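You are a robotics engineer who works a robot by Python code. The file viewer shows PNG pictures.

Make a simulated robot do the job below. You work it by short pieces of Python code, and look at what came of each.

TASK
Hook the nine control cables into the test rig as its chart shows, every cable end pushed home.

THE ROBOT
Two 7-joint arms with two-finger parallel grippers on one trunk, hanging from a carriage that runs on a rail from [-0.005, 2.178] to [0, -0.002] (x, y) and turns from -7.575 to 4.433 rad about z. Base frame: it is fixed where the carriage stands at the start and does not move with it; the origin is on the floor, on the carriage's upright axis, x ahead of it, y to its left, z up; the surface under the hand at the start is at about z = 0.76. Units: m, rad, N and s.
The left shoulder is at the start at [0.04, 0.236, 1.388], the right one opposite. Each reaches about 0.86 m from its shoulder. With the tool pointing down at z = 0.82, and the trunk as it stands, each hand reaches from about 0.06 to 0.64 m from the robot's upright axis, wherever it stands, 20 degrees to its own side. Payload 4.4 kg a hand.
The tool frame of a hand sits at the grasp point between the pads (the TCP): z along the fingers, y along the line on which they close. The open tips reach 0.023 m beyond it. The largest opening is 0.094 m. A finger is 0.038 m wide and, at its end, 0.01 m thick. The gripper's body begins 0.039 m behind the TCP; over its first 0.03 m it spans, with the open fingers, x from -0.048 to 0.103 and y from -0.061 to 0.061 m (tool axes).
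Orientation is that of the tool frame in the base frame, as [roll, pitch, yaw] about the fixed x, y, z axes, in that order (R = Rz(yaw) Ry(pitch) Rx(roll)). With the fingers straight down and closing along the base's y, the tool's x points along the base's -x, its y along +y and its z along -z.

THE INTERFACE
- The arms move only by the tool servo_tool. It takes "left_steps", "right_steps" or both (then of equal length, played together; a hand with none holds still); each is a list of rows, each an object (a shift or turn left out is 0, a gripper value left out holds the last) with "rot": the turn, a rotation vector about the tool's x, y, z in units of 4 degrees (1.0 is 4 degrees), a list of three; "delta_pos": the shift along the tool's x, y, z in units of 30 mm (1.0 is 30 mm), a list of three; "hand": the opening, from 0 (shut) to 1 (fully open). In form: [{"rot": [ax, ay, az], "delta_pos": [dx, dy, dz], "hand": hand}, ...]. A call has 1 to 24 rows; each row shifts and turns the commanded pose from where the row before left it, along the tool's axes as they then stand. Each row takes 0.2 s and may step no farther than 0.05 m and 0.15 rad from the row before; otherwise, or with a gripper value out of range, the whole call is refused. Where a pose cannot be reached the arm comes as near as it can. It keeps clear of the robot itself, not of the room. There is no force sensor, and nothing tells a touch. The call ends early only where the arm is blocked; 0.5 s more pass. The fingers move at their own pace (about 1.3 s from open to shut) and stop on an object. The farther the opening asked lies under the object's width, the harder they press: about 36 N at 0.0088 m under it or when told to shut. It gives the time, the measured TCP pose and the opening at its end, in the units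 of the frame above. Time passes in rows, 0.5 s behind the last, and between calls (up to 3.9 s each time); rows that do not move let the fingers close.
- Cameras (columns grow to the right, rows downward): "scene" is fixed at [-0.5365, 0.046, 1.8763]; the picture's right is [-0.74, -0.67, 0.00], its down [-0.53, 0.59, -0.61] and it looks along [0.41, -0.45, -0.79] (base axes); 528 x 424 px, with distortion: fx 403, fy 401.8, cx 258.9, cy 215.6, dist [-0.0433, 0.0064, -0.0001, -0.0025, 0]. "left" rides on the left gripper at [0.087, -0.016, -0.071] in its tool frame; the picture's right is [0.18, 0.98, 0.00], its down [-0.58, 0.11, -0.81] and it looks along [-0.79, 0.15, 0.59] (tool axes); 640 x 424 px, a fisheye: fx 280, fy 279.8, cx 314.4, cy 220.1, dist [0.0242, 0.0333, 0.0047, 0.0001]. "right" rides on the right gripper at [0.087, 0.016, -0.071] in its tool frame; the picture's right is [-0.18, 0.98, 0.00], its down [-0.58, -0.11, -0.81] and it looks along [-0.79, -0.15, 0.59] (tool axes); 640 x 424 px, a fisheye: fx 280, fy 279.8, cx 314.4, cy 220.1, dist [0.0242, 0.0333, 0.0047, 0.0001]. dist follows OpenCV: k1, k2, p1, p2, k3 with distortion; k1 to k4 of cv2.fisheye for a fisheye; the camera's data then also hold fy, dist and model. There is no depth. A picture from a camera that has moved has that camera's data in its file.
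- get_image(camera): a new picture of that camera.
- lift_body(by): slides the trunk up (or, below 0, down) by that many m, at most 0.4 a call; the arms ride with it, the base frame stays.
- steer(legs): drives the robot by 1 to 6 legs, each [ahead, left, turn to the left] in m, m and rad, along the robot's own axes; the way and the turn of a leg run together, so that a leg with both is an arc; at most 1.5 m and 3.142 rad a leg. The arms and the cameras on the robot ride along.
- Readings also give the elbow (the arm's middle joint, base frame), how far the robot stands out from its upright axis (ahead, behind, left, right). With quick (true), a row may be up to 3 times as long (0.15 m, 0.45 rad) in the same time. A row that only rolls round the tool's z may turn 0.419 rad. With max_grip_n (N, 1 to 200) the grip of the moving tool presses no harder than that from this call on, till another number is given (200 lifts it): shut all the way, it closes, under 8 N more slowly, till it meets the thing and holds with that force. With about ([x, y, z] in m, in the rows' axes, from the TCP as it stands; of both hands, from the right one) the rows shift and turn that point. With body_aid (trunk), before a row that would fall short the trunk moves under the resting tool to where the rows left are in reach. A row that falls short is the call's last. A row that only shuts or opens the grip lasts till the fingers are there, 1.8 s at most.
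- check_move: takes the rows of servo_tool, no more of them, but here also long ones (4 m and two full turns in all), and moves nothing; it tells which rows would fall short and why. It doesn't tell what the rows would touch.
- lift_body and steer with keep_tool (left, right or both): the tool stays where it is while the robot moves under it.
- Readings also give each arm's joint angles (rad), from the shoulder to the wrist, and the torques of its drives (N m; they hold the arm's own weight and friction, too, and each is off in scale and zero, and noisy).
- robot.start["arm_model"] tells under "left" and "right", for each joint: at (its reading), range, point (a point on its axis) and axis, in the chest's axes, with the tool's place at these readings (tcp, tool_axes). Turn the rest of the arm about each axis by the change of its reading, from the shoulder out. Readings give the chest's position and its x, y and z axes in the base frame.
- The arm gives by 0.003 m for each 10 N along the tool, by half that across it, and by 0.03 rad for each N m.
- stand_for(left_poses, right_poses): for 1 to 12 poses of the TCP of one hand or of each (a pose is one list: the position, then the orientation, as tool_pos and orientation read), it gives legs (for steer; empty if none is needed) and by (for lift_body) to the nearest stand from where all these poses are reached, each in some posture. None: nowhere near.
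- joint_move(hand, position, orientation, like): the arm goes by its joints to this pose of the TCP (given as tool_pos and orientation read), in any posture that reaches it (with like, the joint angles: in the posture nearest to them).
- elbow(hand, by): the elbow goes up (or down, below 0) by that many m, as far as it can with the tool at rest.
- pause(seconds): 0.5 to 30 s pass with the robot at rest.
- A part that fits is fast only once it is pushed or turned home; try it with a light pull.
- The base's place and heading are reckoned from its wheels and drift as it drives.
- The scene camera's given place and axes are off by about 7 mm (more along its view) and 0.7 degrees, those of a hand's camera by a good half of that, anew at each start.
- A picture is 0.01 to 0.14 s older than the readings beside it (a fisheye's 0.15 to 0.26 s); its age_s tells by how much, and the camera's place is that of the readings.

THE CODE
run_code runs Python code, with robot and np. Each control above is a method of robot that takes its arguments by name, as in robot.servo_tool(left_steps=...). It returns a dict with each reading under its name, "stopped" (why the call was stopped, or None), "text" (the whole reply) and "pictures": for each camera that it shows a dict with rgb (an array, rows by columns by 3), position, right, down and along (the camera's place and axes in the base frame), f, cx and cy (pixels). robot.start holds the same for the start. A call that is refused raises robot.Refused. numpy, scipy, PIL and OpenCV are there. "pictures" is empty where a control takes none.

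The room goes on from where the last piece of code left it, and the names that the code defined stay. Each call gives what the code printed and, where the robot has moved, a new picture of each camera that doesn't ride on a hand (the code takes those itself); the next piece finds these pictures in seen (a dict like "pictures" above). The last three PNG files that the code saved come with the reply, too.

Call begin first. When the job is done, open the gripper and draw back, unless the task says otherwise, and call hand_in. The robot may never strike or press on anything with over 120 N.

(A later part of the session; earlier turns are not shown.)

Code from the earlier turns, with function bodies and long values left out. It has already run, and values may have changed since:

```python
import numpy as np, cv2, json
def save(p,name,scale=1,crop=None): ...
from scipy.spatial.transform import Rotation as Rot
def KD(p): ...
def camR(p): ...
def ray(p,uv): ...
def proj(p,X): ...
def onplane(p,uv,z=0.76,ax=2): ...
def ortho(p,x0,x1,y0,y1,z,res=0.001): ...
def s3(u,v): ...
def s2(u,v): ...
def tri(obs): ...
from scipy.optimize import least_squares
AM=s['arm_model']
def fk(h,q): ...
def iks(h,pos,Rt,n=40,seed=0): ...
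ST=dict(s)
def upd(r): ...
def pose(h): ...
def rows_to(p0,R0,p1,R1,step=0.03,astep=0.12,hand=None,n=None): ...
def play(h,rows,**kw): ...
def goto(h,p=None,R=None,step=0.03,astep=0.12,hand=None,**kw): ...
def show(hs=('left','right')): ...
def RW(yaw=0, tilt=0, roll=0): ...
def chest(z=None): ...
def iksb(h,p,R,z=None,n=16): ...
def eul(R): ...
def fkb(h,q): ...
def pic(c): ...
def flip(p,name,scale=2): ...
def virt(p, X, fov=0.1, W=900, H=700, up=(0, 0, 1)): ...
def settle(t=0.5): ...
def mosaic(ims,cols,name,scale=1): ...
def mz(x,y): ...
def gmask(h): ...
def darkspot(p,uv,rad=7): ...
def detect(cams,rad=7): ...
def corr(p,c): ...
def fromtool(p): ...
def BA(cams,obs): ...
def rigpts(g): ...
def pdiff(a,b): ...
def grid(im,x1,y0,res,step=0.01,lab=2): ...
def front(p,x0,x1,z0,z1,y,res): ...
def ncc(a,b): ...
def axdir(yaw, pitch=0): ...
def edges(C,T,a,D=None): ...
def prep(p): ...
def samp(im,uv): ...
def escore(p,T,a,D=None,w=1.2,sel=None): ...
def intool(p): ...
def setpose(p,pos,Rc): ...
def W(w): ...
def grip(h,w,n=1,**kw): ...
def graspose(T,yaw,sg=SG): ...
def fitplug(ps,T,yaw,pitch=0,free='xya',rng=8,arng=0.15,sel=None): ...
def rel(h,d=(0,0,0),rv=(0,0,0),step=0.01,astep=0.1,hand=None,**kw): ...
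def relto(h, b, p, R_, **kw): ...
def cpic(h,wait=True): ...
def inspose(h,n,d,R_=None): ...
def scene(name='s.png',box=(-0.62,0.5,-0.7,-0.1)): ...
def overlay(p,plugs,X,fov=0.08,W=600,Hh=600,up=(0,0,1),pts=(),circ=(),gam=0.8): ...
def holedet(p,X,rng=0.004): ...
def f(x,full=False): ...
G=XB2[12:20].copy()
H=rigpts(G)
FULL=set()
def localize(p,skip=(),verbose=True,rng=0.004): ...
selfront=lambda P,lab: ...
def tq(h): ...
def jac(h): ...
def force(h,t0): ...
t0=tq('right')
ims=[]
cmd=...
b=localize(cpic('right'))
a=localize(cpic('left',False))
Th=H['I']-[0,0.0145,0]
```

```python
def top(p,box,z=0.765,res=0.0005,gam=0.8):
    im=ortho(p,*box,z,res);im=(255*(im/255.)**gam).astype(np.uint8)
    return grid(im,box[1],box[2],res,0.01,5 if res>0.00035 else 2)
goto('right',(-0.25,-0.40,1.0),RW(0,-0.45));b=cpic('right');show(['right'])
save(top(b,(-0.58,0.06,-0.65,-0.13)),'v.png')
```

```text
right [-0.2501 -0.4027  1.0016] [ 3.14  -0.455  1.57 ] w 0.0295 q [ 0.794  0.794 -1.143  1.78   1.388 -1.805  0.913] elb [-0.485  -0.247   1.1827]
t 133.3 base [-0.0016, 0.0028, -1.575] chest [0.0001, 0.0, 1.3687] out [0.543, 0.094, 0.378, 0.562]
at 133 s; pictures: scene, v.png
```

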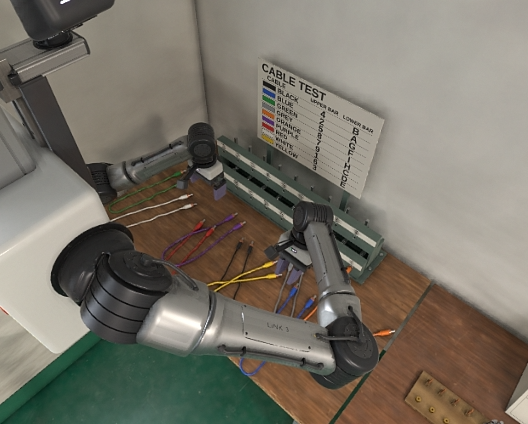

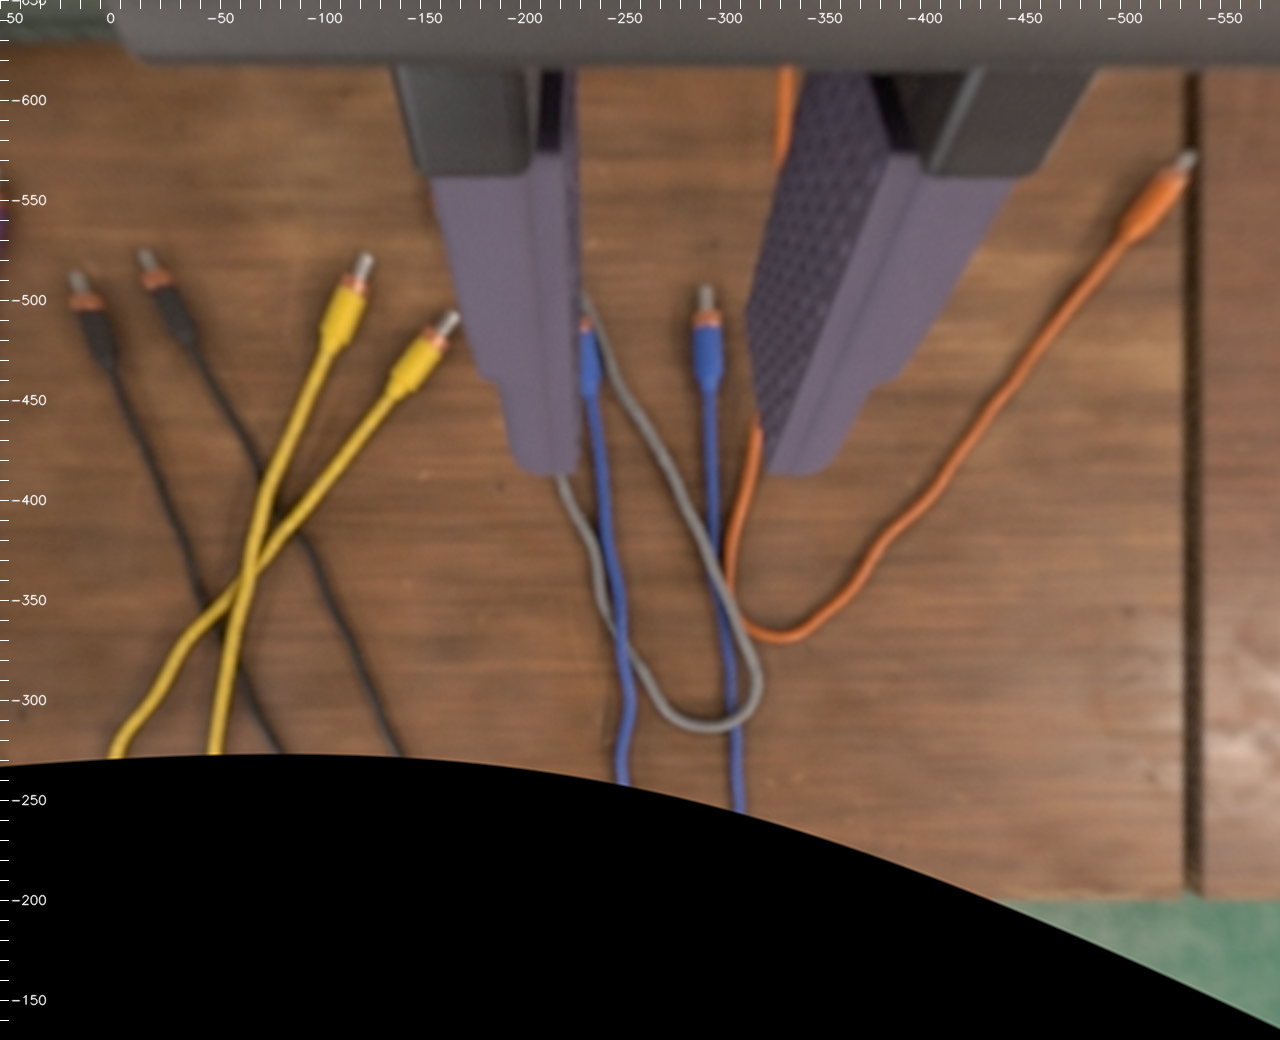

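```python
goto('right',(-0.53,-0.45,1.05),RW(0,0.2));upd(robot.lift_body(by=-0.07));show()
def chk(h,p,R_):
    p0,R0=pose(h);print(robot.check_move(**{h+'_steps':rows_to(p0,R0,np.array(p),R_,0.045,0.14)[:24]})['text'])
goto('left',(-0.05,-0.38,0.90),RW(),hand=W(0.03));show(['left'])
chk('left',(-0.30,-0.25,0.785),RW())
goto('left',(-0.29,-0.24,0.86),RW());b=cpic('left');show()
save(top(b,(-0.42,-0.14,-0.42,-0.14),0.764,0.0004),'v.png')
```

```text
left [ 0.1188 -0.4713  0.9304] [-3.14  -0.001  1.566] w 0.0942 q [ 0.461  0.239 -0.59   1.777  0.487 -2.007  0.693] elb [ 0.3066 -0.2289  0.9803]
right [-0.5248 -0.4499  0.9802] [3.141 0.2   1.574] w 0.0295 q [ 0.681  1.37  -0.991  1.724  1.293 -1.114  0.349] elb [-0.5944 -0.1127  1.2327]
t 137.1 base [-0.0016, 0.0028, -1.575] chest [-0.0001, 0.0006, 1.2986] out [0.528, 0.094, 0.379, 0.664]
left [-0.0522 -0.377   0.8994] [3.133 0.    1.566] w 0.0303 q [ 0.606  0.112 -1.159  1.728  0.614 -1.854  1.262] elb [ 0.2462 -0.2603  0.9977]
t 138.9 base [-0.0016, 0.0028, -1.575] chest [0.0007, 0.0009, 1.2992] out [0.492, 0.094, 0.314, 0.664]
left hand would fall short: row 6, 7 (row 6: the arm would meet the robot's body; short by 0.022 m and 0.0 rad; no clear posture reaches the last pose from here; it does with the tool turned by [0.0, 0.524, 0.0] rad about the base axes; with body_aid the robot looks for a place from which the rows are in reach)
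left [-0.2552 -0.2601  0.8644] [-3.139 -0.001  1.578] w 0.0303 q [ 0.831 -0.372 -1.719  1.267  0.876 -1.508  1.724] elb [ 0.0665 -0.2847  1.0668]
right [-0.5246 -0.4503  0.9779] [3.141 0.199 1.574] w 0.0295 q [ 0.681  1.368 -0.991  1.723  1.292 -1.114  0.349] elb [-0.5984 -0.1123  1.2289]
t 142.4 base [-0.0016, 0.0028, -1.575] chest [0.0001, 0.0007, 1.2983] out [0.492, 0.094, 0.309, 0.664]
at 142 s; pictures: scene, v.png
```

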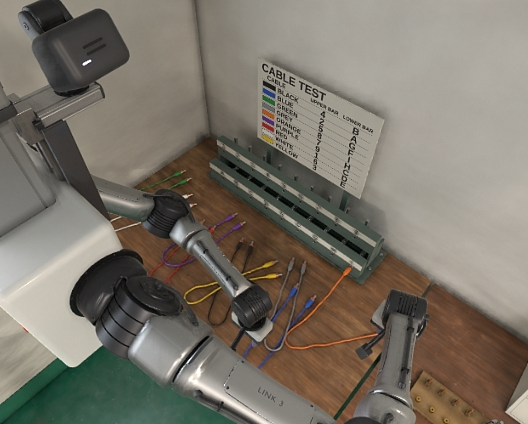

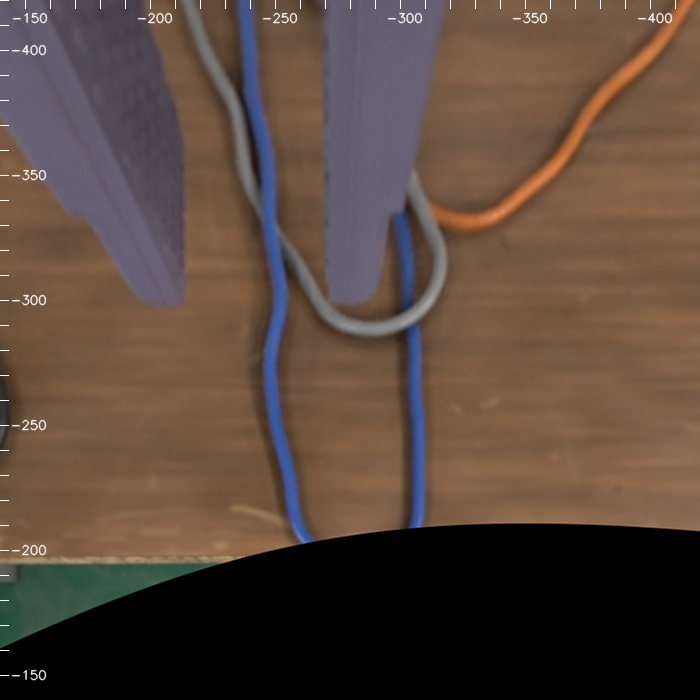

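```python
goto('left',(0.0,-0.35,0.88),RW());show(['left'])
upd(robot.lift_body(by=0.1))
goto('left',(0.17,-0.28,0.90),RW());show(['left'])
goto('left',(0.25,-0.15,0.87),RW());show(['left'])
```

```text
left [-0.0027 -0.353   0.8797] [-3.137  0.     1.568] w 0.0303 q [ 0.967  0.323 -1.667  1.866  0.937 -1.475  1.604] elb [ 0.3222 -0.3422  1.0892]
t 144.9 base [-0.0016, 0.0028, -1.575] chest [0.0001, 0.0008, 1.2985] out [0.492, 0.094, 0.383, 0.664]
STOPPED: stopped in row 7 (left hand): the arm was blocked; the commanded pose is now the measured one
left [ 0.1312 -0.2882  0.9112] [-3.132  0.     1.555] w 0.0303 q [ 0.829  0.667 -1.791  2.037  0.712 -1.292  1.557] elb [ 0.4411 -0.268   1.1847]
t 149.4 base [-0.0012, 0.0051, -1.584] chest [-0.0002, 0.0021, 1.3989] out [0.492, 0.094, 0.513, 0.664]
STOPPED: stopped in row 2 (left hand): the arm was blocked; the commanded pose is now the measured one
left [ 0.1346 -0.2825  0.9081] [-3.131  0.002  1.554] w 0.0303 q [ 0.819  0.682 -1.796  2.049  0.695 -1.288  1.56 ] elb [ 0.4434 -0.2642  1.1819]
t 150.2 base [-0.0012, 0.005, -1.584] chest [-0.0011, 0.0012, 1.3989] out [0.492, 0.094, 0.517, 0.665]
at 150 s; pictures: scene
```

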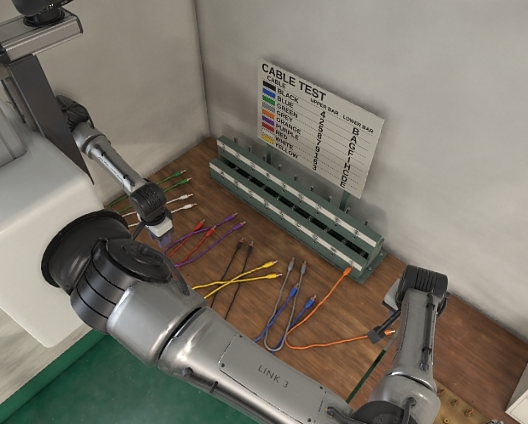

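```python
class Stop(Exception): pass
def upd(r):
    for k,v in r.items():
        if k not in('pictures','text'): ST[k]=v
    if r.get('stopped'): raise Stop(r['stopped'])
    return r
goto('left',(0.02,-0.35,0.90),RW(),step=0.02);show(['left'])
upd(robot.elbow(hand='left',by=-0.12));show(['left'])
```

```text
left [ 0.0207 -0.3491  0.8994] [3.14  0.    1.573] w 0.0303 q [ 0.855  0.351 -1.712  1.723  0.827 -1.339  1.524] elb [ 0.3328 -0.3147  1.1585]
t 152.1 base [-0.0012, 0.005, -1.584] chest [0.0003, 0.0026, 1.3985] out [0.492, 0.094, 0.399, 0.664]
left [ 0.0204 -0.3493  0.8993] [3.14  0.001 1.571] w 0.0303 q [ 0.258  0.199 -0.929  1.723  0.328 -1.717  0.96 ] elb [ 0.2832 -0.1531  1.0433]
t 153.8 base [-0.0012, 0.005, -1.584] chest [0.0003, 0.0023, 1.3984] out [0.492, 0.094, 0.356, 0.664]
at 154 s; pictures: scene
```

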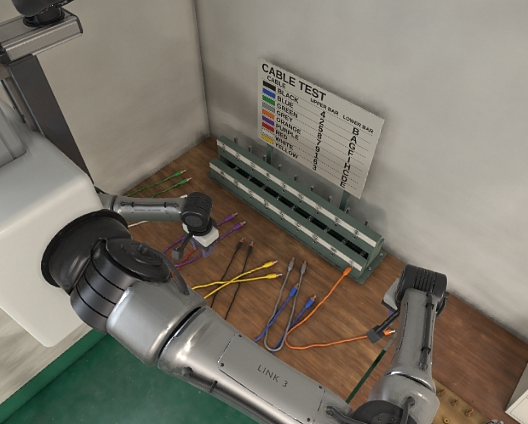

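```python
def jacq(h,q):
    p,R_,P=fkb(h,q);J=[]
    for i in range(7):
        q2=q.copy();q2[i]+=1e-5;p2,R2,_=fkb(h,q2);J.append(np.r_[(p2-p)/1e-5,Rot.from_matrix(R2@R_.T).as_rotvec()/1e-5])
    return np.array(J).T,p,R_,P
def simul(h,p1,R1,q=None):
    q=np.array(ST[h+'_joint angles'] if q is None else q,float);lo,hi=np.array(AM[h]['range']).T
    p0,R0,_=fkb(h,q);rv=Rot.from_matrix(R1@R0.T).as_rotvec();n=int(max(2,np.linalg.norm(p1-p0)/0.03,np.linalg.norm(rv)/0.12));E=[]
    for i in range(1,n+1):
        pt=p0+(p1-p0)*i/n;Rt=Rot.from_rotvec(rv*i/n).as_matrix()@R0
        for it in range(3):
            J,p,R_,P=jacq(h,q);e=np.r_[pt-p,Rot.from_matrix(Rt@R_.T).as_rotvec()]
            dq=J.T@np.linalg.solve(J@J.T+1e-5*np.eye(6),e);bad=(q+dq<lo)|(q+dq>hi)
            if bad.any(): J[:,bad]=0;dq=J.T@np.linalg.solve(J@J.T+1e-4*np.eye(6),e)
            q=np.clip(q+dq,lo,hi)
        E.append(fkb(h,q)[2][3])
    return q,np.array(E),np.linalg.norm(fkb(h,q)[0]-p1)
q,E,err=simul('left',np.array([0.1312,-0.2882,0.9112]),RW(),[0.967,0.323,-1.667,1.866,0.937,-1.475,1.604]);print(q,E[-1],err)
for tgt in [(0.17,-0.28,0.9),(0.28,-0.05,0.82),(0.30,0.05,0.80)]:
    q,E,err=simul('left',np.array(tgt),RW());print(tgt,q,E[:,0].max(),E[-1],err)
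```

```text
[ 0.8396  0.6621 -1.7979  2.0387  0.717  -1.2981  1.581 ] [ 0.4385 -0.2708  1.1836] 3.630831115295779e-10
(0.17, -0.28, 0.9) [ 0.0325  0.5889 -0.8132  2.0518  0.4178 -1.6176  0.9256] 0.4232161894375616 [ 0.4232 -0.0735  1.0753] 7.988686871039669e-10
(0.28, -0.05, 0.82) [-0.4881  0.9355 -0.9153  2.0493  0.0719 -1.0325  1.1721] 0.5219441738272219 [0.5219 0.0544 1.1757] 3.117943497529981e-10
(0.3, 0.05, 0.8) [-0.6543  0.9446 -0.977   1.9351 -0.1915 -0.8627  1.3675] 0.5237983445116936 [0.5238 0.0901 1.197 ] 5.786575939279572e-10
at 154 s; pictures: none, as the robot has not moved
```

```python
def ikpref(h,p,R_,q0=None,ex=0.30):
    q0=np.array(ST[h+'_joint angles'] if q0 is None else q0,float);lo,hi=np.array(AM[h]['range']).T
    def f(q):
        pp,RR,P=fkb(h,q)
        return np.r_[(pp-p)*300,Rot.from_matrix(RR@R_.T).as_rotvec()*100,(q-q0)*0.1,max(0,P[3][0]-ex)*10 if h=='left' else 0,np.maximum(0,lo+0.15-q)*4,np.maximum(0,q-hi+0.15)*4]
    r=least_squares(f,np.clip(q0,lo+.011,hi-.011),bounds=(lo+.01,hi-.01));return r.x,np.linalg.norm(r.fun[:6])/300
def jmove(h,p,R_,ex=0.30,seg=0.12):
    p0,R0=pose(h);p=np.array(p,float);rv=Rot.from_matrix(R_@R0.T).as_rotvec();n=int(max(1,np.ceil(np.linalg.norm(p-p0)/seg),np.ceil(np.linalg.norm(rv)/0.6)))
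    for i in range(1,n+1):
        pt=p0+(p-p0)*i/n;Rt=Rot.from_rotvec(rv*i/n).as_matrix()@R0
        q0=np.array(ST[h+'_joint angles']);q,err=ikpref(h,pt,Rt,ex=ex)
        F=[fkb(h,q0+(q-q0)*t) for t in np.linspace(0,1,6)];mx=max(f_[2][3][0] for f_ in F);mz_=min(f_[0][2] for f_ in F)
        if err>0.003 or (h=='left' and mx>0.405) or mz_<min(pt[2],pose(h)[0][2])-0.03: raise Stop(f'jmove guard err {err} elbow {mx} z {mz_} q {q}')
        upd(robot.joint_move(hand=h,position=list(map(float,pt)),orientation=eul(Rt),like=list(map(float,q))))
_goto=goto;_rel=rel
def guard(h,p,R_):
    if h=='left':
        q,E,err=simul(h,np.array(p,float),R_)
        if E[:,0].max()>0.405 and E[:,0].max()>ST['left_elbow'][0]+0.002: raise Stop(f'guard: left elbow would reach {E[:,0].max():.3f}')
def goto(h,p=None,R=None,**kw):
    p0,R0=pose(h);p=p0 if p is None else np.array(p,float);R=R0 if R is None else R
    guard(h,p,R);r=_goto(h,p,R,**kw);e=np.linalg.norm(pose(h)[0]-p)
    if e>0.008: raise Stop(f'fell short by {e:.3f}: '+r['text'][:300])
    return r
def rel(h,d=(0,0,0),rv=(0,0,0),**kw):
    p0,R0=pose(h)
    if np.linalg.norm(d)>0.012: guard(h,p0+np.array(d),Rot.from_rotvec(rv).as_matrix()@R0)
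    return _rel(h,d,rv,**kw)
q=None
for tgt in [(0.12,-0.28,0.9),(0.2,-0.2,0.88),(0.26,-0.1,0.84),(0.28,-0.02,0.8)]:
    q,err=ikpref('left',np.array(tgt),RW(),q);print(tgt,q,fkb('left',q)[2][3],err)
```

```text
(0.12, -0.28, 0.9) [-0.1572  0.219  -0.5378  2.0139  0.1065 -1.7647  0.5979] [ 0.3004 -0.0092  1.0298] 5.663722008268456e-07
(0.2, -0.2, 0.88) [-0.5025  0.1931 -0.2429  2.1432  0.0476 -1.6099  0.3166] [0.3002 0.1107 1.0605] 3.643615906963912e-07
(0.26, -0.1, 0.84) [-0.8004  0.1743 -0.0448  2.1101  0.0921 -1.3002  0.1412] [0.3001 0.2027 1.119 ] 3.2411658338506955e-07
(0.28, -0.02, 0.8) [-0.9479  0.1697 -0.0028  1.9761  0.113  -1.0243  0.09  ] [0.3    0.2412 1.1577] 2.1524462486504995e-07
at 154 s; pictures: none, as the robot has not moved
```

```python
jmove('left',(0.2,-0.2,0.89),RW());show(['left']);jmove('left',(0.28,-0.05,0.85),RW());show(['left'])
goto('right',(-0.3,-0.45,0.98),RW(0,0.2),hand=1.0);V=[]
for p,R_ in [((-0.22,-0.53,0.92),RW(0,0.3)),((-0.04,-0.53,0.92),RW(0,0.3)),((0.08,-0.50,0.92),RW(0.3,0.35))]:
    goto('right',p,R_);b=cpic('right');V.append(b);localize(b,rng=0.008)
def register(V):
    global H,G
    ob=[]
    for k,p in enumerate(V):
        for n,X in H.items():
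            if n in FULL or np.linalg.norm(X-p['position'])>0.33: continue
            r=holedet(p,X,0.008)
            if r and r[1]>0.88: ob.append((k,n,r[0]))
    def f(x):
        P=rigpts(np.r_[x[:4],G[4:]]);c=x[4:].reshape(-1,6);cs=[corr(p,ci) for p,ci in zip(V,c)]
        return np.r_[np.concatenate([(proj(cs[k],P[n])[0]-u)/0.12 for k,n,u in ob]),(c/np.r_[[.0005]*3,[.0012]*3]).ravel()]
    r=least_squares(f,np.r_[G[:4],np.zeros(6*len(V))],loss='soft_l1',x_scale=0.001);print(len(ob),'old',G[:4],'new',r.x[:4],np.abs(r.fun).max())
    return r.x[:4]
g=register(V)
```

```text
left [ 0.201  -0.1989  0.89  ] [-3.139  0.001  1.574] w 0.0303 q [-0.508  0.201 -0.241  2.175  0.058 -1.632  0.323] elb [0.3047 0.1107 1.0641]
t 156.8 base [-0.0012, 0.005, -1.584] chest [-0.0004, 0.0014, 1.4] out [0.492, 0.185, 0.366, 0.664]
left [ 0.2797 -0.0493  0.8494] [-3.138  0.003  1.572] w 0.0303 q [-0.955  0.183  0.021  2.152  0.136 -1.192  0.099] elb [0.304  0.2405 1.1603]
t 159.2 base [-0.0012, 0.005, -1.584] chest [-0.0001, 0.0021, 1.3991] out [0.492, 0.314, 0.362, 0.664]
right holes EGH5789 res 0.11 shift mm [-0.1 -1.4 -0.2]
right holes BCDEF567 res 0.1 shift mm [ 1.1 -0.1 -0.3]
right holes BCDEF234 res 0.14 shift mm [ 1.5 -0.3 -0.1]
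23 old [-0.0403 -0.6372  0.8056  0.0021] new [-0.0413 -0.6367  0.8058  0.0016] 1.74896253287281
at 167 s; pictures: scene
```

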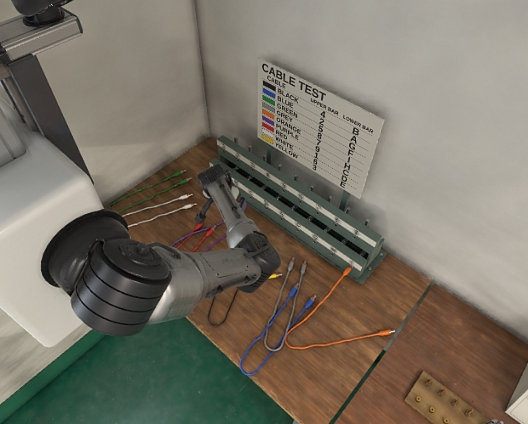

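```python
G[:4]=(G[:4]+g)/2;H=rigpts(G)
goto('right',(0.12,-0.36,1.05),RW(0,-0.4));b=cpic('right');show(['right'])
save(top(b,(-0.2,0.5,-0.65,-0.13),res=0.0006),'v.png')
goto('right',(-0.2,-0.33,0.95),RW());goto('right',(-0.30,-0.22,0.84),RW(),hand=W(0.03));b=cpic('right');show(['right'])
save(top(b,(-0.38,-0.2,-0.36,-0.16),0.764,0.0003),'w.png')
```

```text
right [ 0.1225 -0.3597  1.0531] [ 3.138 -0.396  1.579] w 0.0942 q [ 0.824 -0.065 -1.236  1.477  1.169 -1.874  1.401] elb [-0.1851 -0.3145  1.1557]
t 169.7 base [-0.0012, 0.005, -1.584] chest [-0.0005, 0.0019, 1.3987] out [0.478, 0.314, 0.362, 0.295]
right [-0.3001 -0.2218  0.8421] [ 3.141 -0.001  1.569] w 0.0298 q [ 0.403  1.038 -1.525  1.97   0.531 -1.011  1.236] elb [-0.5432 -0.1234  1.1978]
t 174.8 base [-0.0012, 0.005, -1.584] chest [-0.0005, 0.0019, 1.3982] out [0.275, 0.314, 0.362, 0.612]
at 175 s; pictures: scene, v.png, w.png
```

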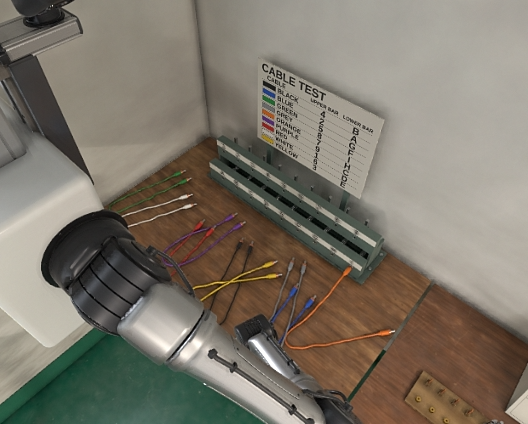

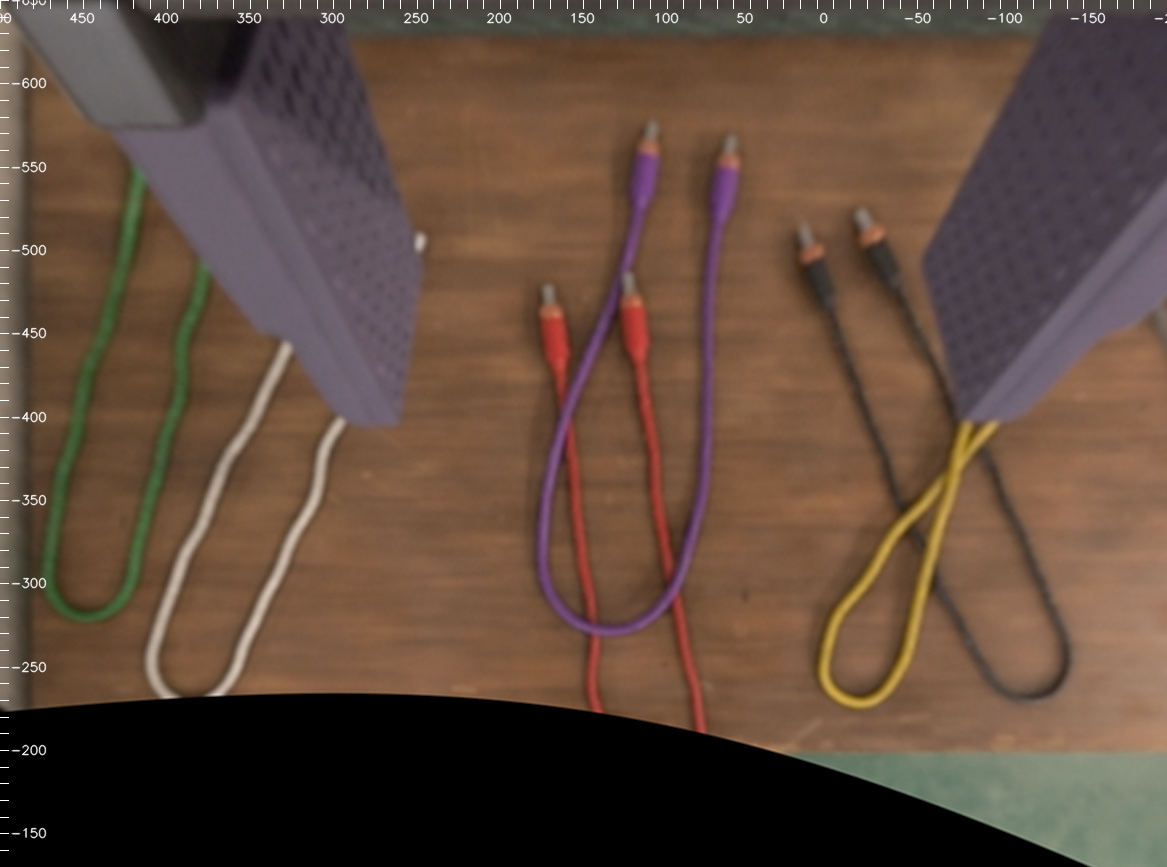

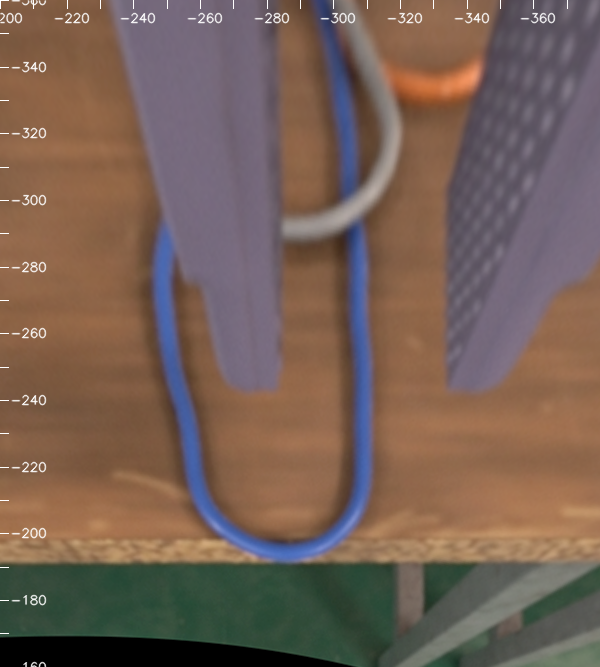

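```python
relto('right',b,(-0.309,-0.232,0.81),RW(),hand=W(0.02));b=cpic('right');t0=tq('right')
relto('right',b,(-0.309,-0.232,0.7848),RW(),step=0.005);b=cpic('right');print(b['tp'],force('right',t0))
grip('right',0,2);print(ST['right_grip_width']);b1=cpic('right')
rel('right',(0,0,0.01),step=0.005);rel('right',(-0.05,0.0,0.015),step=0.008);b2=cpic('right');print(ST['right_grip_width'])
mosaic([b,b1,b2],3,'v.png')
```

```text
[-0.3094 -0.232   0.7837] [ 0.453  -1.5811 -3.8657]
0.0036
0.0036
at 183 s; pictures: scene, v.png
```

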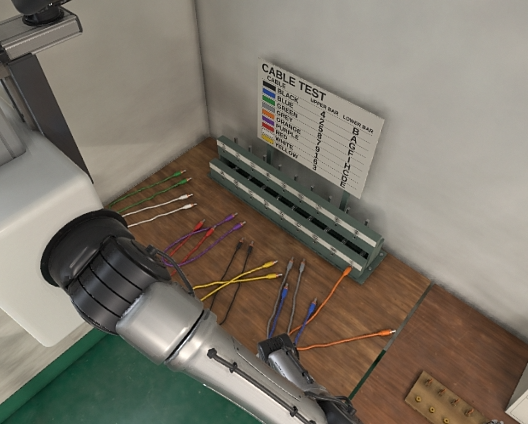

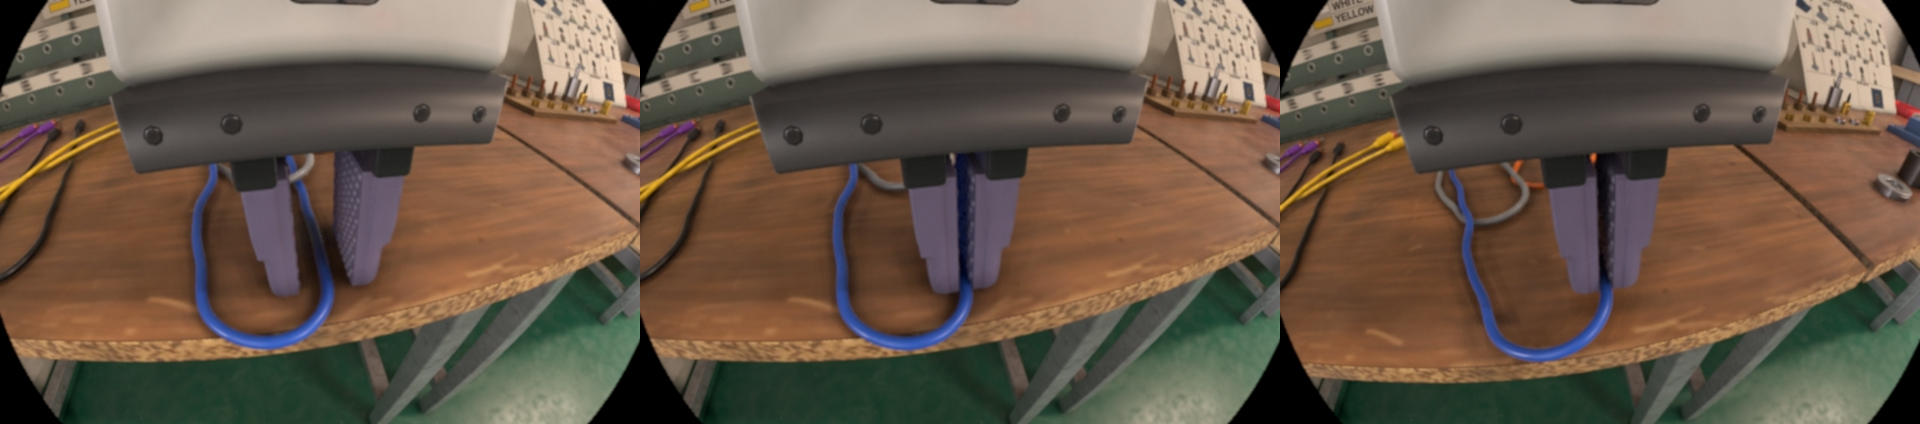

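```python
rel('right',(0.01,-0.02,0.08),step=0.012);upd(robot.lift_body(by=0.05));rel('right',(0.02,-0.06,0.03),step=0.012);b1=cpic('right')
upd(robot.lift_body(by=0.06));rel('right',(0.01,-0.06,0.02),step=0.012);upd(robot.lift_body(by=0.10));b2=cpic('right');show(['right'])
mosaic([b1,b2],2,'v.png',1.3)
```

```text
right [-0.3155 -0.3713  1.1491] [ 3.141 -0.003  1.569] w 0.0036 q [ 0.744  1.037 -1.438  1.913  0.955 -1.182  0.965] elb [-0.5404 -0.1824  1.4529]
t 195.3 base [-0.0012, 0.005, -1.584] chest [0.0008, 0.0032, 1.6089] out [0.43, 0.314, 0.358, 0.614]
at 196 s; pictures: scene, v.png
```

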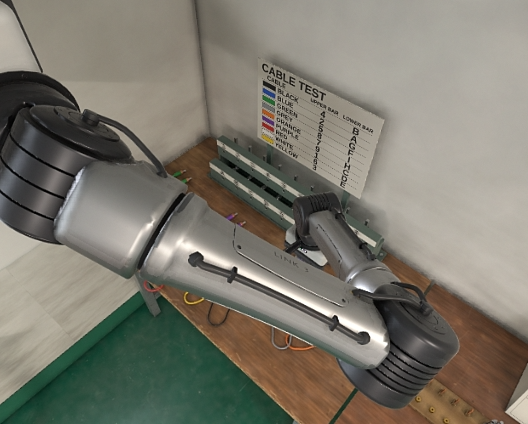

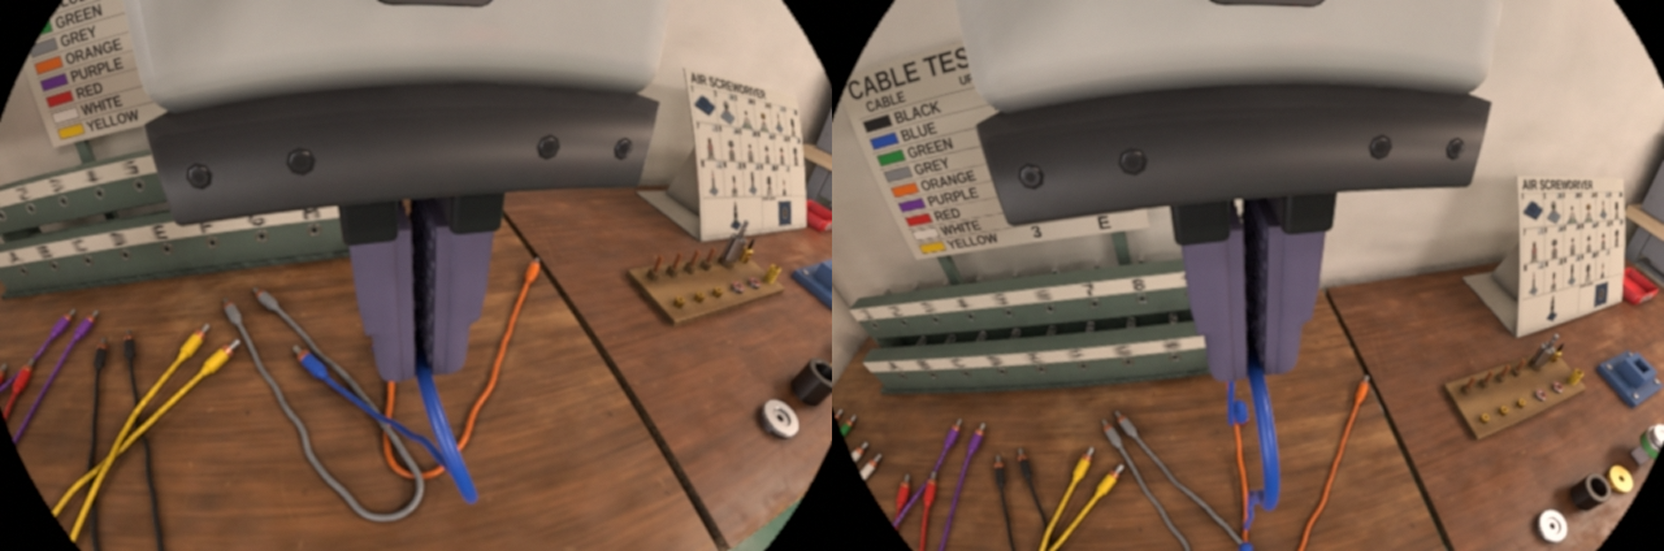

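```python
goto('left',None,RW(-0.9));a=cpic('left');flip(a,'l.png',2)
def side(p,x,y0,y1,z0,z1,res=0.001):
    YY,ZZ=np.meshgrid(np.arange(y1,y0,-res),np.arange(z1,z0,-res))
    uv=proj(p,np.c_[np.full(YY.size,x),YY.ravel(),ZZ.ravel()]).reshape(*YY.shape,2).astype(np.float32)
    im=cv2.remap(p['rgb'],uv[...,0],uv[...,1],cv2.INTER_CUBIC);im=(255*(im/255.)**0.8).astype(np.uint8)
    for z in np.arange(np.ceil(z0/0.05)*0.05,z1,0.05): v=int((z1-z)/res);cv2.line(im,(0,v),(8,v),(255,255,255));cv2.putText(im,'%d'%round(z*1000),(10,v+4),0,0.42,(255,255,255),1,cv2.LINE_AA)
    for y in np.arange(np.ceil(y0/0.05)*0.05,y1,0.05): u=int((y1-y)/res);cv2.line(im,(u,0),(u,8),(255,255,255));cv2.putText(im,'%d'%round(y*1000),(u-14,22),0,0.42,(255,255,255),1,cv2.LINE_AA)
    return im
save(side(a,-0.31,-0.65,-0.15,0.7,1.2),'v.png')
```

```text
Traceback (most recent call last):
  File "code48", line 2, in <module>
    goto('left',None,RW(-0.9));a=cpic('left');flip(a,'l.png',2)
    ~~~~^^^^^^^^^^^^^^^^^^^^^^
  File "code43", line 23, in goto
    guard(h,p,R);r=_goto(h,p,R,**kw);e=np.linalg.norm(pose(h)[0]-p)
    ~~~~~^^^^^^^
  File "code43", line 20, in guard
    if E[:,0].max()>0.405 and E[:,0].max()>ST['left_elbow'][0]+0.002: raise Stop(f'guard: left elbow would reach {E[:,0].max():.3f}')
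                                                                      ^^^^^^^^^^^^^^^^^^^^^^^^^^^^^^^^^^^^^^^^^^^^^^^^^^^^^^^^^^^^^^^
Stop: guard: left elbow would reach 0.419
at 196 s; pictures: none, as the robot has not moved
```

```python
jmove('left',pose('left')[0],RW(-0.9));a=cpic('left');flip(a,'l.png',1.5);show(['left'])
def side(p,x,y0,y1,z0,z1,res=0.001):
    YY,ZZ=np.meshgrid(np.arange(y1,y0,-res),np.arange(z1,z0,-res))
    uv=proj(p,np.c_[np.full(YY.size,x),YY.ravel(),ZZ.ravel()]).reshape(*YY.shape,2).astype(np.float32)
    im=cv2.remap(p['rgb'],uv[...,0],uv[...,1],cv2.INTER_CUBIC);im=(255*(im/255.)**0.8).astype(np.uint8)
    for z in np.arange(np.ceil(z0/0.05)*0.05,z1,0.05): v=int((z1-z)/res);cv2.line(im,(0,v),(8,v),(255,255,255));cv2.putText(im,'%d'%round(z*1000),(10,v+4),0,0.42,(255,255,255),1,cv2.LINE_AA)
    for y in np.arange(np.ceil(y0/0.05)*0.05,y1,0.05): u=int((y1-y)/res);cv2.line(im,(u,0),(u,8),(255,255,255));cv2.putText(im,'%d'%round(y*1000),(u-14,22),0,0.42,(255,255,255),1,cv2.LINE_AA)
    return im
save(side(a,-0.31,-0.65,-0.15,0.7,1.2),'v.png')
```

```text
left [ 0.2785 -0.0479  1.0584] [-3.139  0.001  0.673] w 0.0303 q [-0.949  0.194  0.007  2.143  0.131 -1.189 -0.785] elb [0.3082 0.2401 1.371 ]
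t 203.1 base [-0.0012, 0.005, -1.584] chest [-0.0005, 0.0017, 1.6091] out [0.43, 0.313, 0.366, 0.614]
at 204 s; pictures: scene, l.png, v.png
```

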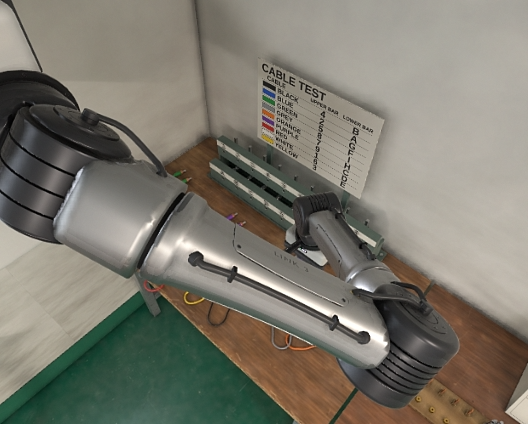

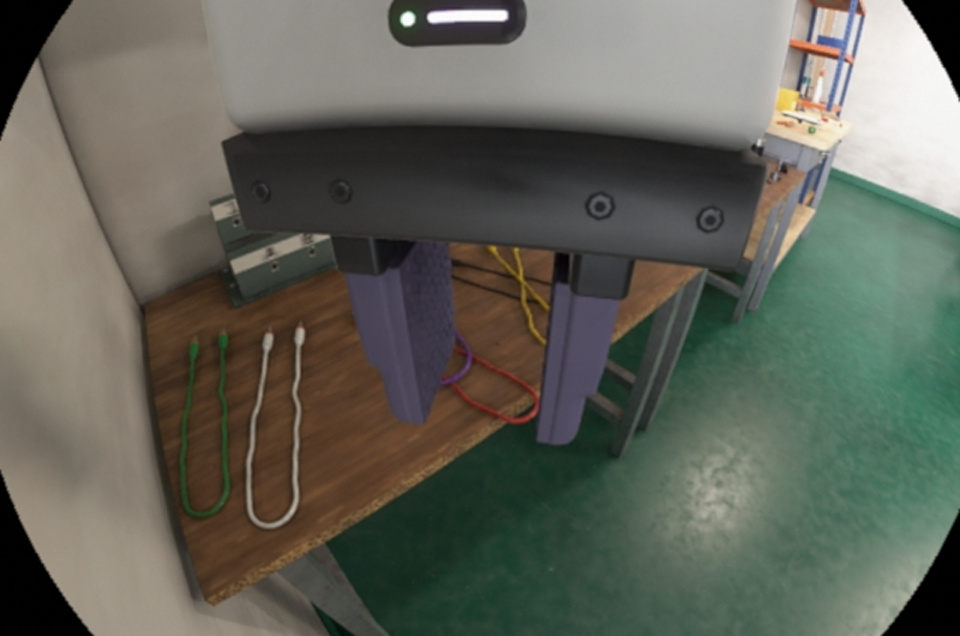

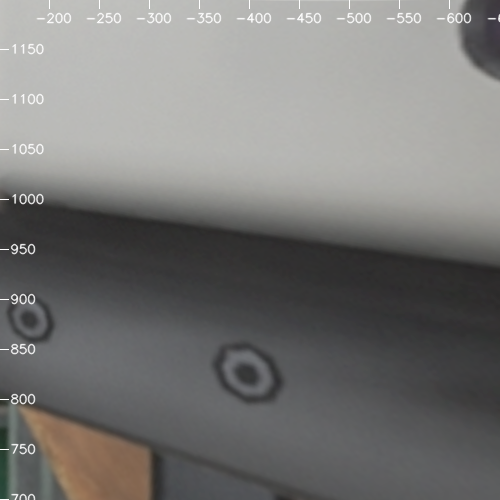

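```python
rel('right',(0,-0.04,0.05),step=0.015)
jmove('left',pose('left')[0]+[-0.03,-0.05,0],RW(-0.9,0.6));grip('left',0.094);a=cpic('left');show()
save(side(a,-0.31,-0.7,-0.15,0.7,1.25),'v.png')
```

```text
left [ 0.2484 -0.0975  1.0592] [3.138 0.597 0.669] w 0.0942 q [-0.934  0.175  0.124  2.025  0.881 -0.833 -1.312] elb [0.3059 0.2366 1.3639]
right [-0.3139 -0.4109  1.1996] [ 3.141 -0.003  1.569] w 0.0036 q [ 0.84   1.03  -1.381  1.913  1.065 -1.288  0.913] elb [-0.5445 -0.2004  1.4679]
t 213.3 base [-0.0012, 0.005, -1.584] chest [-0.0005, 0.0017, 1.6088] out [0.469, 0.307, 0.384, 0.614]
at 214 s; pictures: scene, v.png
```

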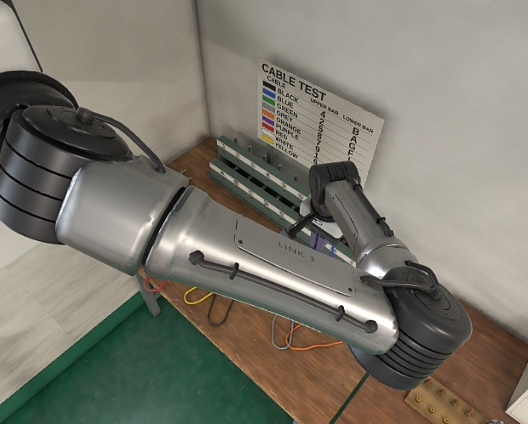

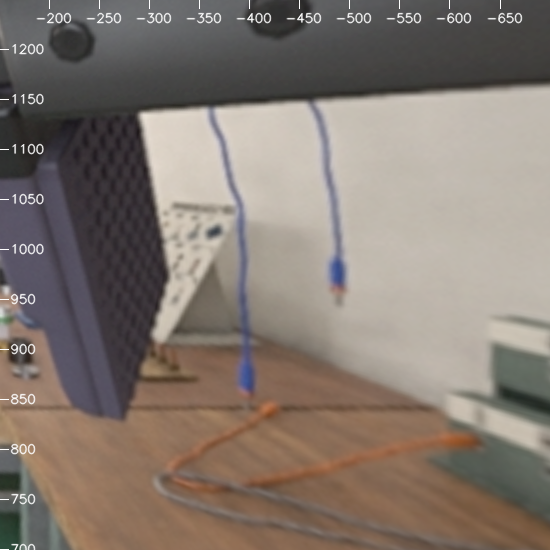

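```python
upd(robot.steer(legs=[[0,0,0.6]]));show()
goto('right',(0.0,-0.48,1.20),RW(0),step=0.02)
upd(robot.lift_body(by=-0.17,keep_tool='right'));show()
goto('right',(0.225,-0.54,1.19),RW(-0.7),step=0.015,astep=0.06);settle(2);show(['right'])
a=cpic('left');flip(a,'l.png',1.5)
```

```text
left [0.2609 0.0609 1.0604] [3.138 0.599 1.272] w 0.0942 q [-0.934  0.175  0.124  2.025  0.881 -0.831 -1.312] elb [0.117  0.3667 1.3655]
right [-0.0248 -0.5167  1.2002] [-3.138 -0.003  2.175] w 0.0036 q [ 0.84   1.03  -1.381  1.913  1.065 -1.288  0.913] elb [-0.3323 -0.4748  1.4678]
t 217.9 base [0.001, 0.0026, -0.976] chest [-0.0006, 0.0017, 1.6088] out [0.469, 0.307, 0.384, 0.614]
left [0.26   0.0613 0.8894] [3.138 0.599 1.272] w 0.0942 q [-0.93   0.176  0.122  2.018  0.883 -0.827 -1.316] elb [0.1153 0.3668 1.1991]
right [ 0.0014 -0.4791  1.2014] [3.14  0.001 1.571] w 0.0036 q [ 1.012  1.052 -1.162  2.225  1.304 -1.662  1.698] elb [-0.3223 -0.4925  1.3409]
t 222.9 base [0.0009, 0.0026, -0.975] chest [-0.0005, 0.0007, 1.4431] out [0.45, 0.307, 0.385, 0.62]
right [ 0.2249 -0.5402  1.1895] [3.14  0.001 0.869] w 0.0036 q [ 1.136  0.433 -1.157  1.511  1.157 -1.749  2.253] elb [-0.0973 -0.5055  1.306 ]
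t 228.8 base [0.0009, 0.0026, -0.975] chest [-0.0006, 0.0007, 1.4431] out [0.628, 0.307, 0.385, 0.446]
at 230 s; pictures: scene, l.png
```

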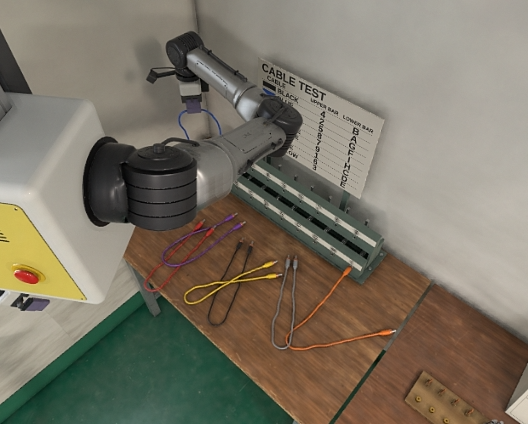

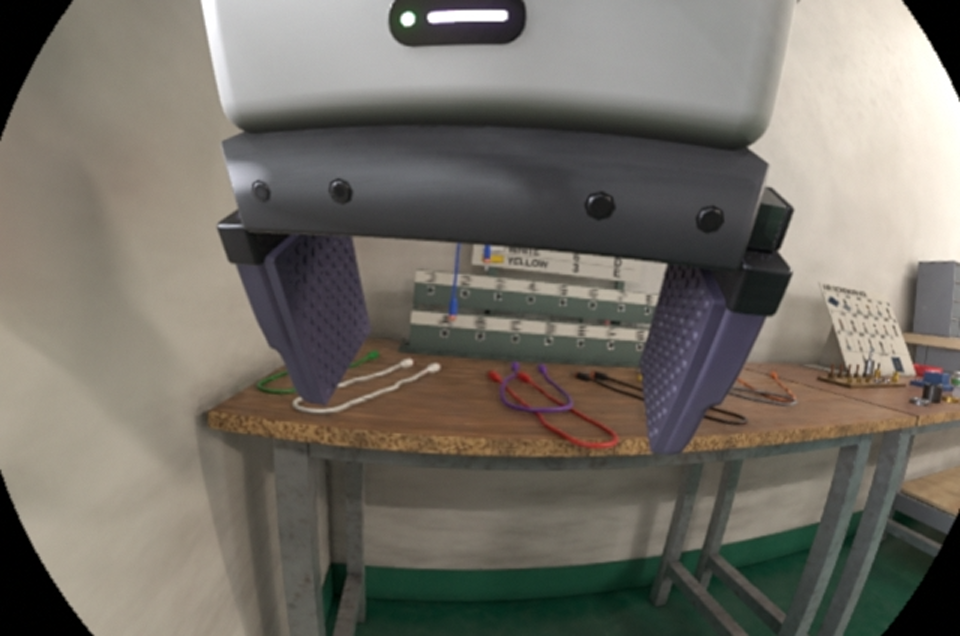

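```python
def path(h,wps,step=0.015,astep=0.08):
    p0,R0=pose(h);rows=[]
    for p,R_ in wps:
        rows+=rows_to(p0,R0,np.array(p,float),R_,step,astep);p0,R0=np.array(p,float),R_
    return play(h,rows)
upd(robot.lift_body(by=-0.06))
path('right',[((0.225,-0.53,1.115),RW(-0.7)),((0.225,-0.46,1.08),RW(-0.6)),((0.215,-0.39,1.0),RW(-0.3))]);a1=cpic('left')
path('right',[((0.21,-0.32,0.90),RW(-0.1)),((0.21,-0.28,0.80),RW(-0.05))]);a2=cpic('left');show(['right'])
mosaic([overlay(q,[],(0.2,-0.45,0.82),0.5,800,600) for q in (a1,a2)],2,'v.png')
```

```text
right [ 0.2087 -0.2793  0.8007] [-3.14   0.002  1.524] w 0.0036 q [ 0.679  0.197 -1.632  1.403  0.705 -1.25   2.028] elb [-0.0757 -0.3781  1.0869]
t 244.8 base [0.0009, 0.0026, -0.975] chest [0.0006, 0.0012, 1.3798] out [0.4, 0.307, 0.384, 0.344]
at 245 s; pictures: scene, v.png
```

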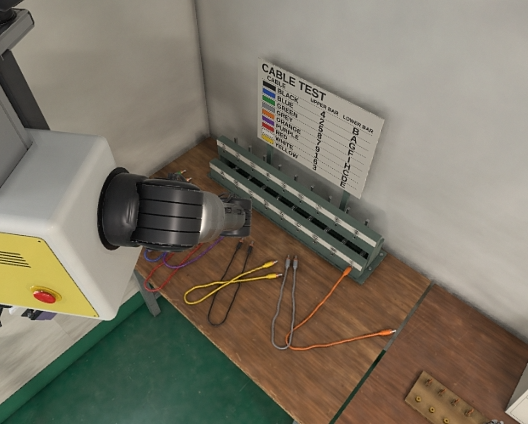

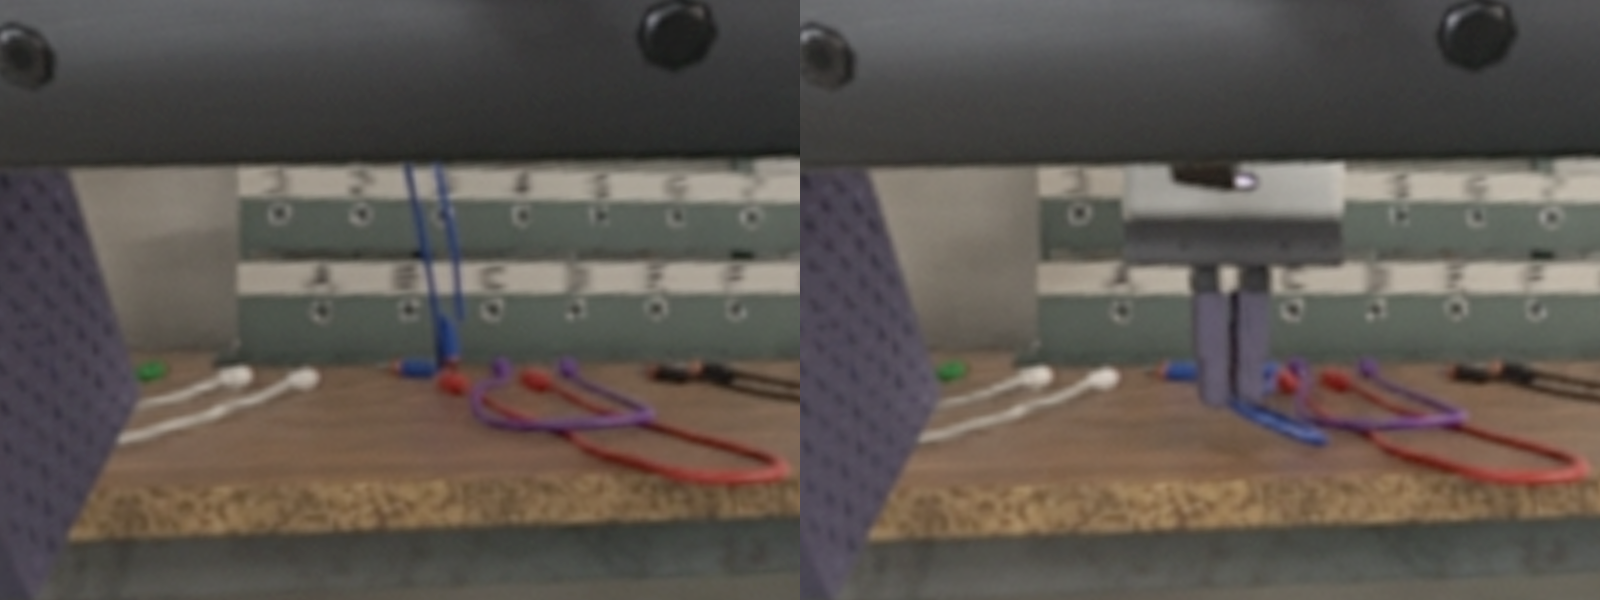

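```python
goto('right',(0.255,-0.29,0.792),RW(-0.15),step=0.008);grip('right',0.025,2);rel('right',(0,0,0.06),step=0.015)
def survey(x,y=-0.40,z=1.03,box=None,name='v.png',res=0.0005,tilt=-0.42,zz=0.765):
    goto('right',(x,y,z),RW(0,tilt),hand=1.0);b=cpic('right')
    save(top(b,box or (x-0.24,x+0.26,-0.66,-0.2),zz,res),name);return b
b=survey(0.18)
```

```text
at 253 s; pictures: scene, v.png
```

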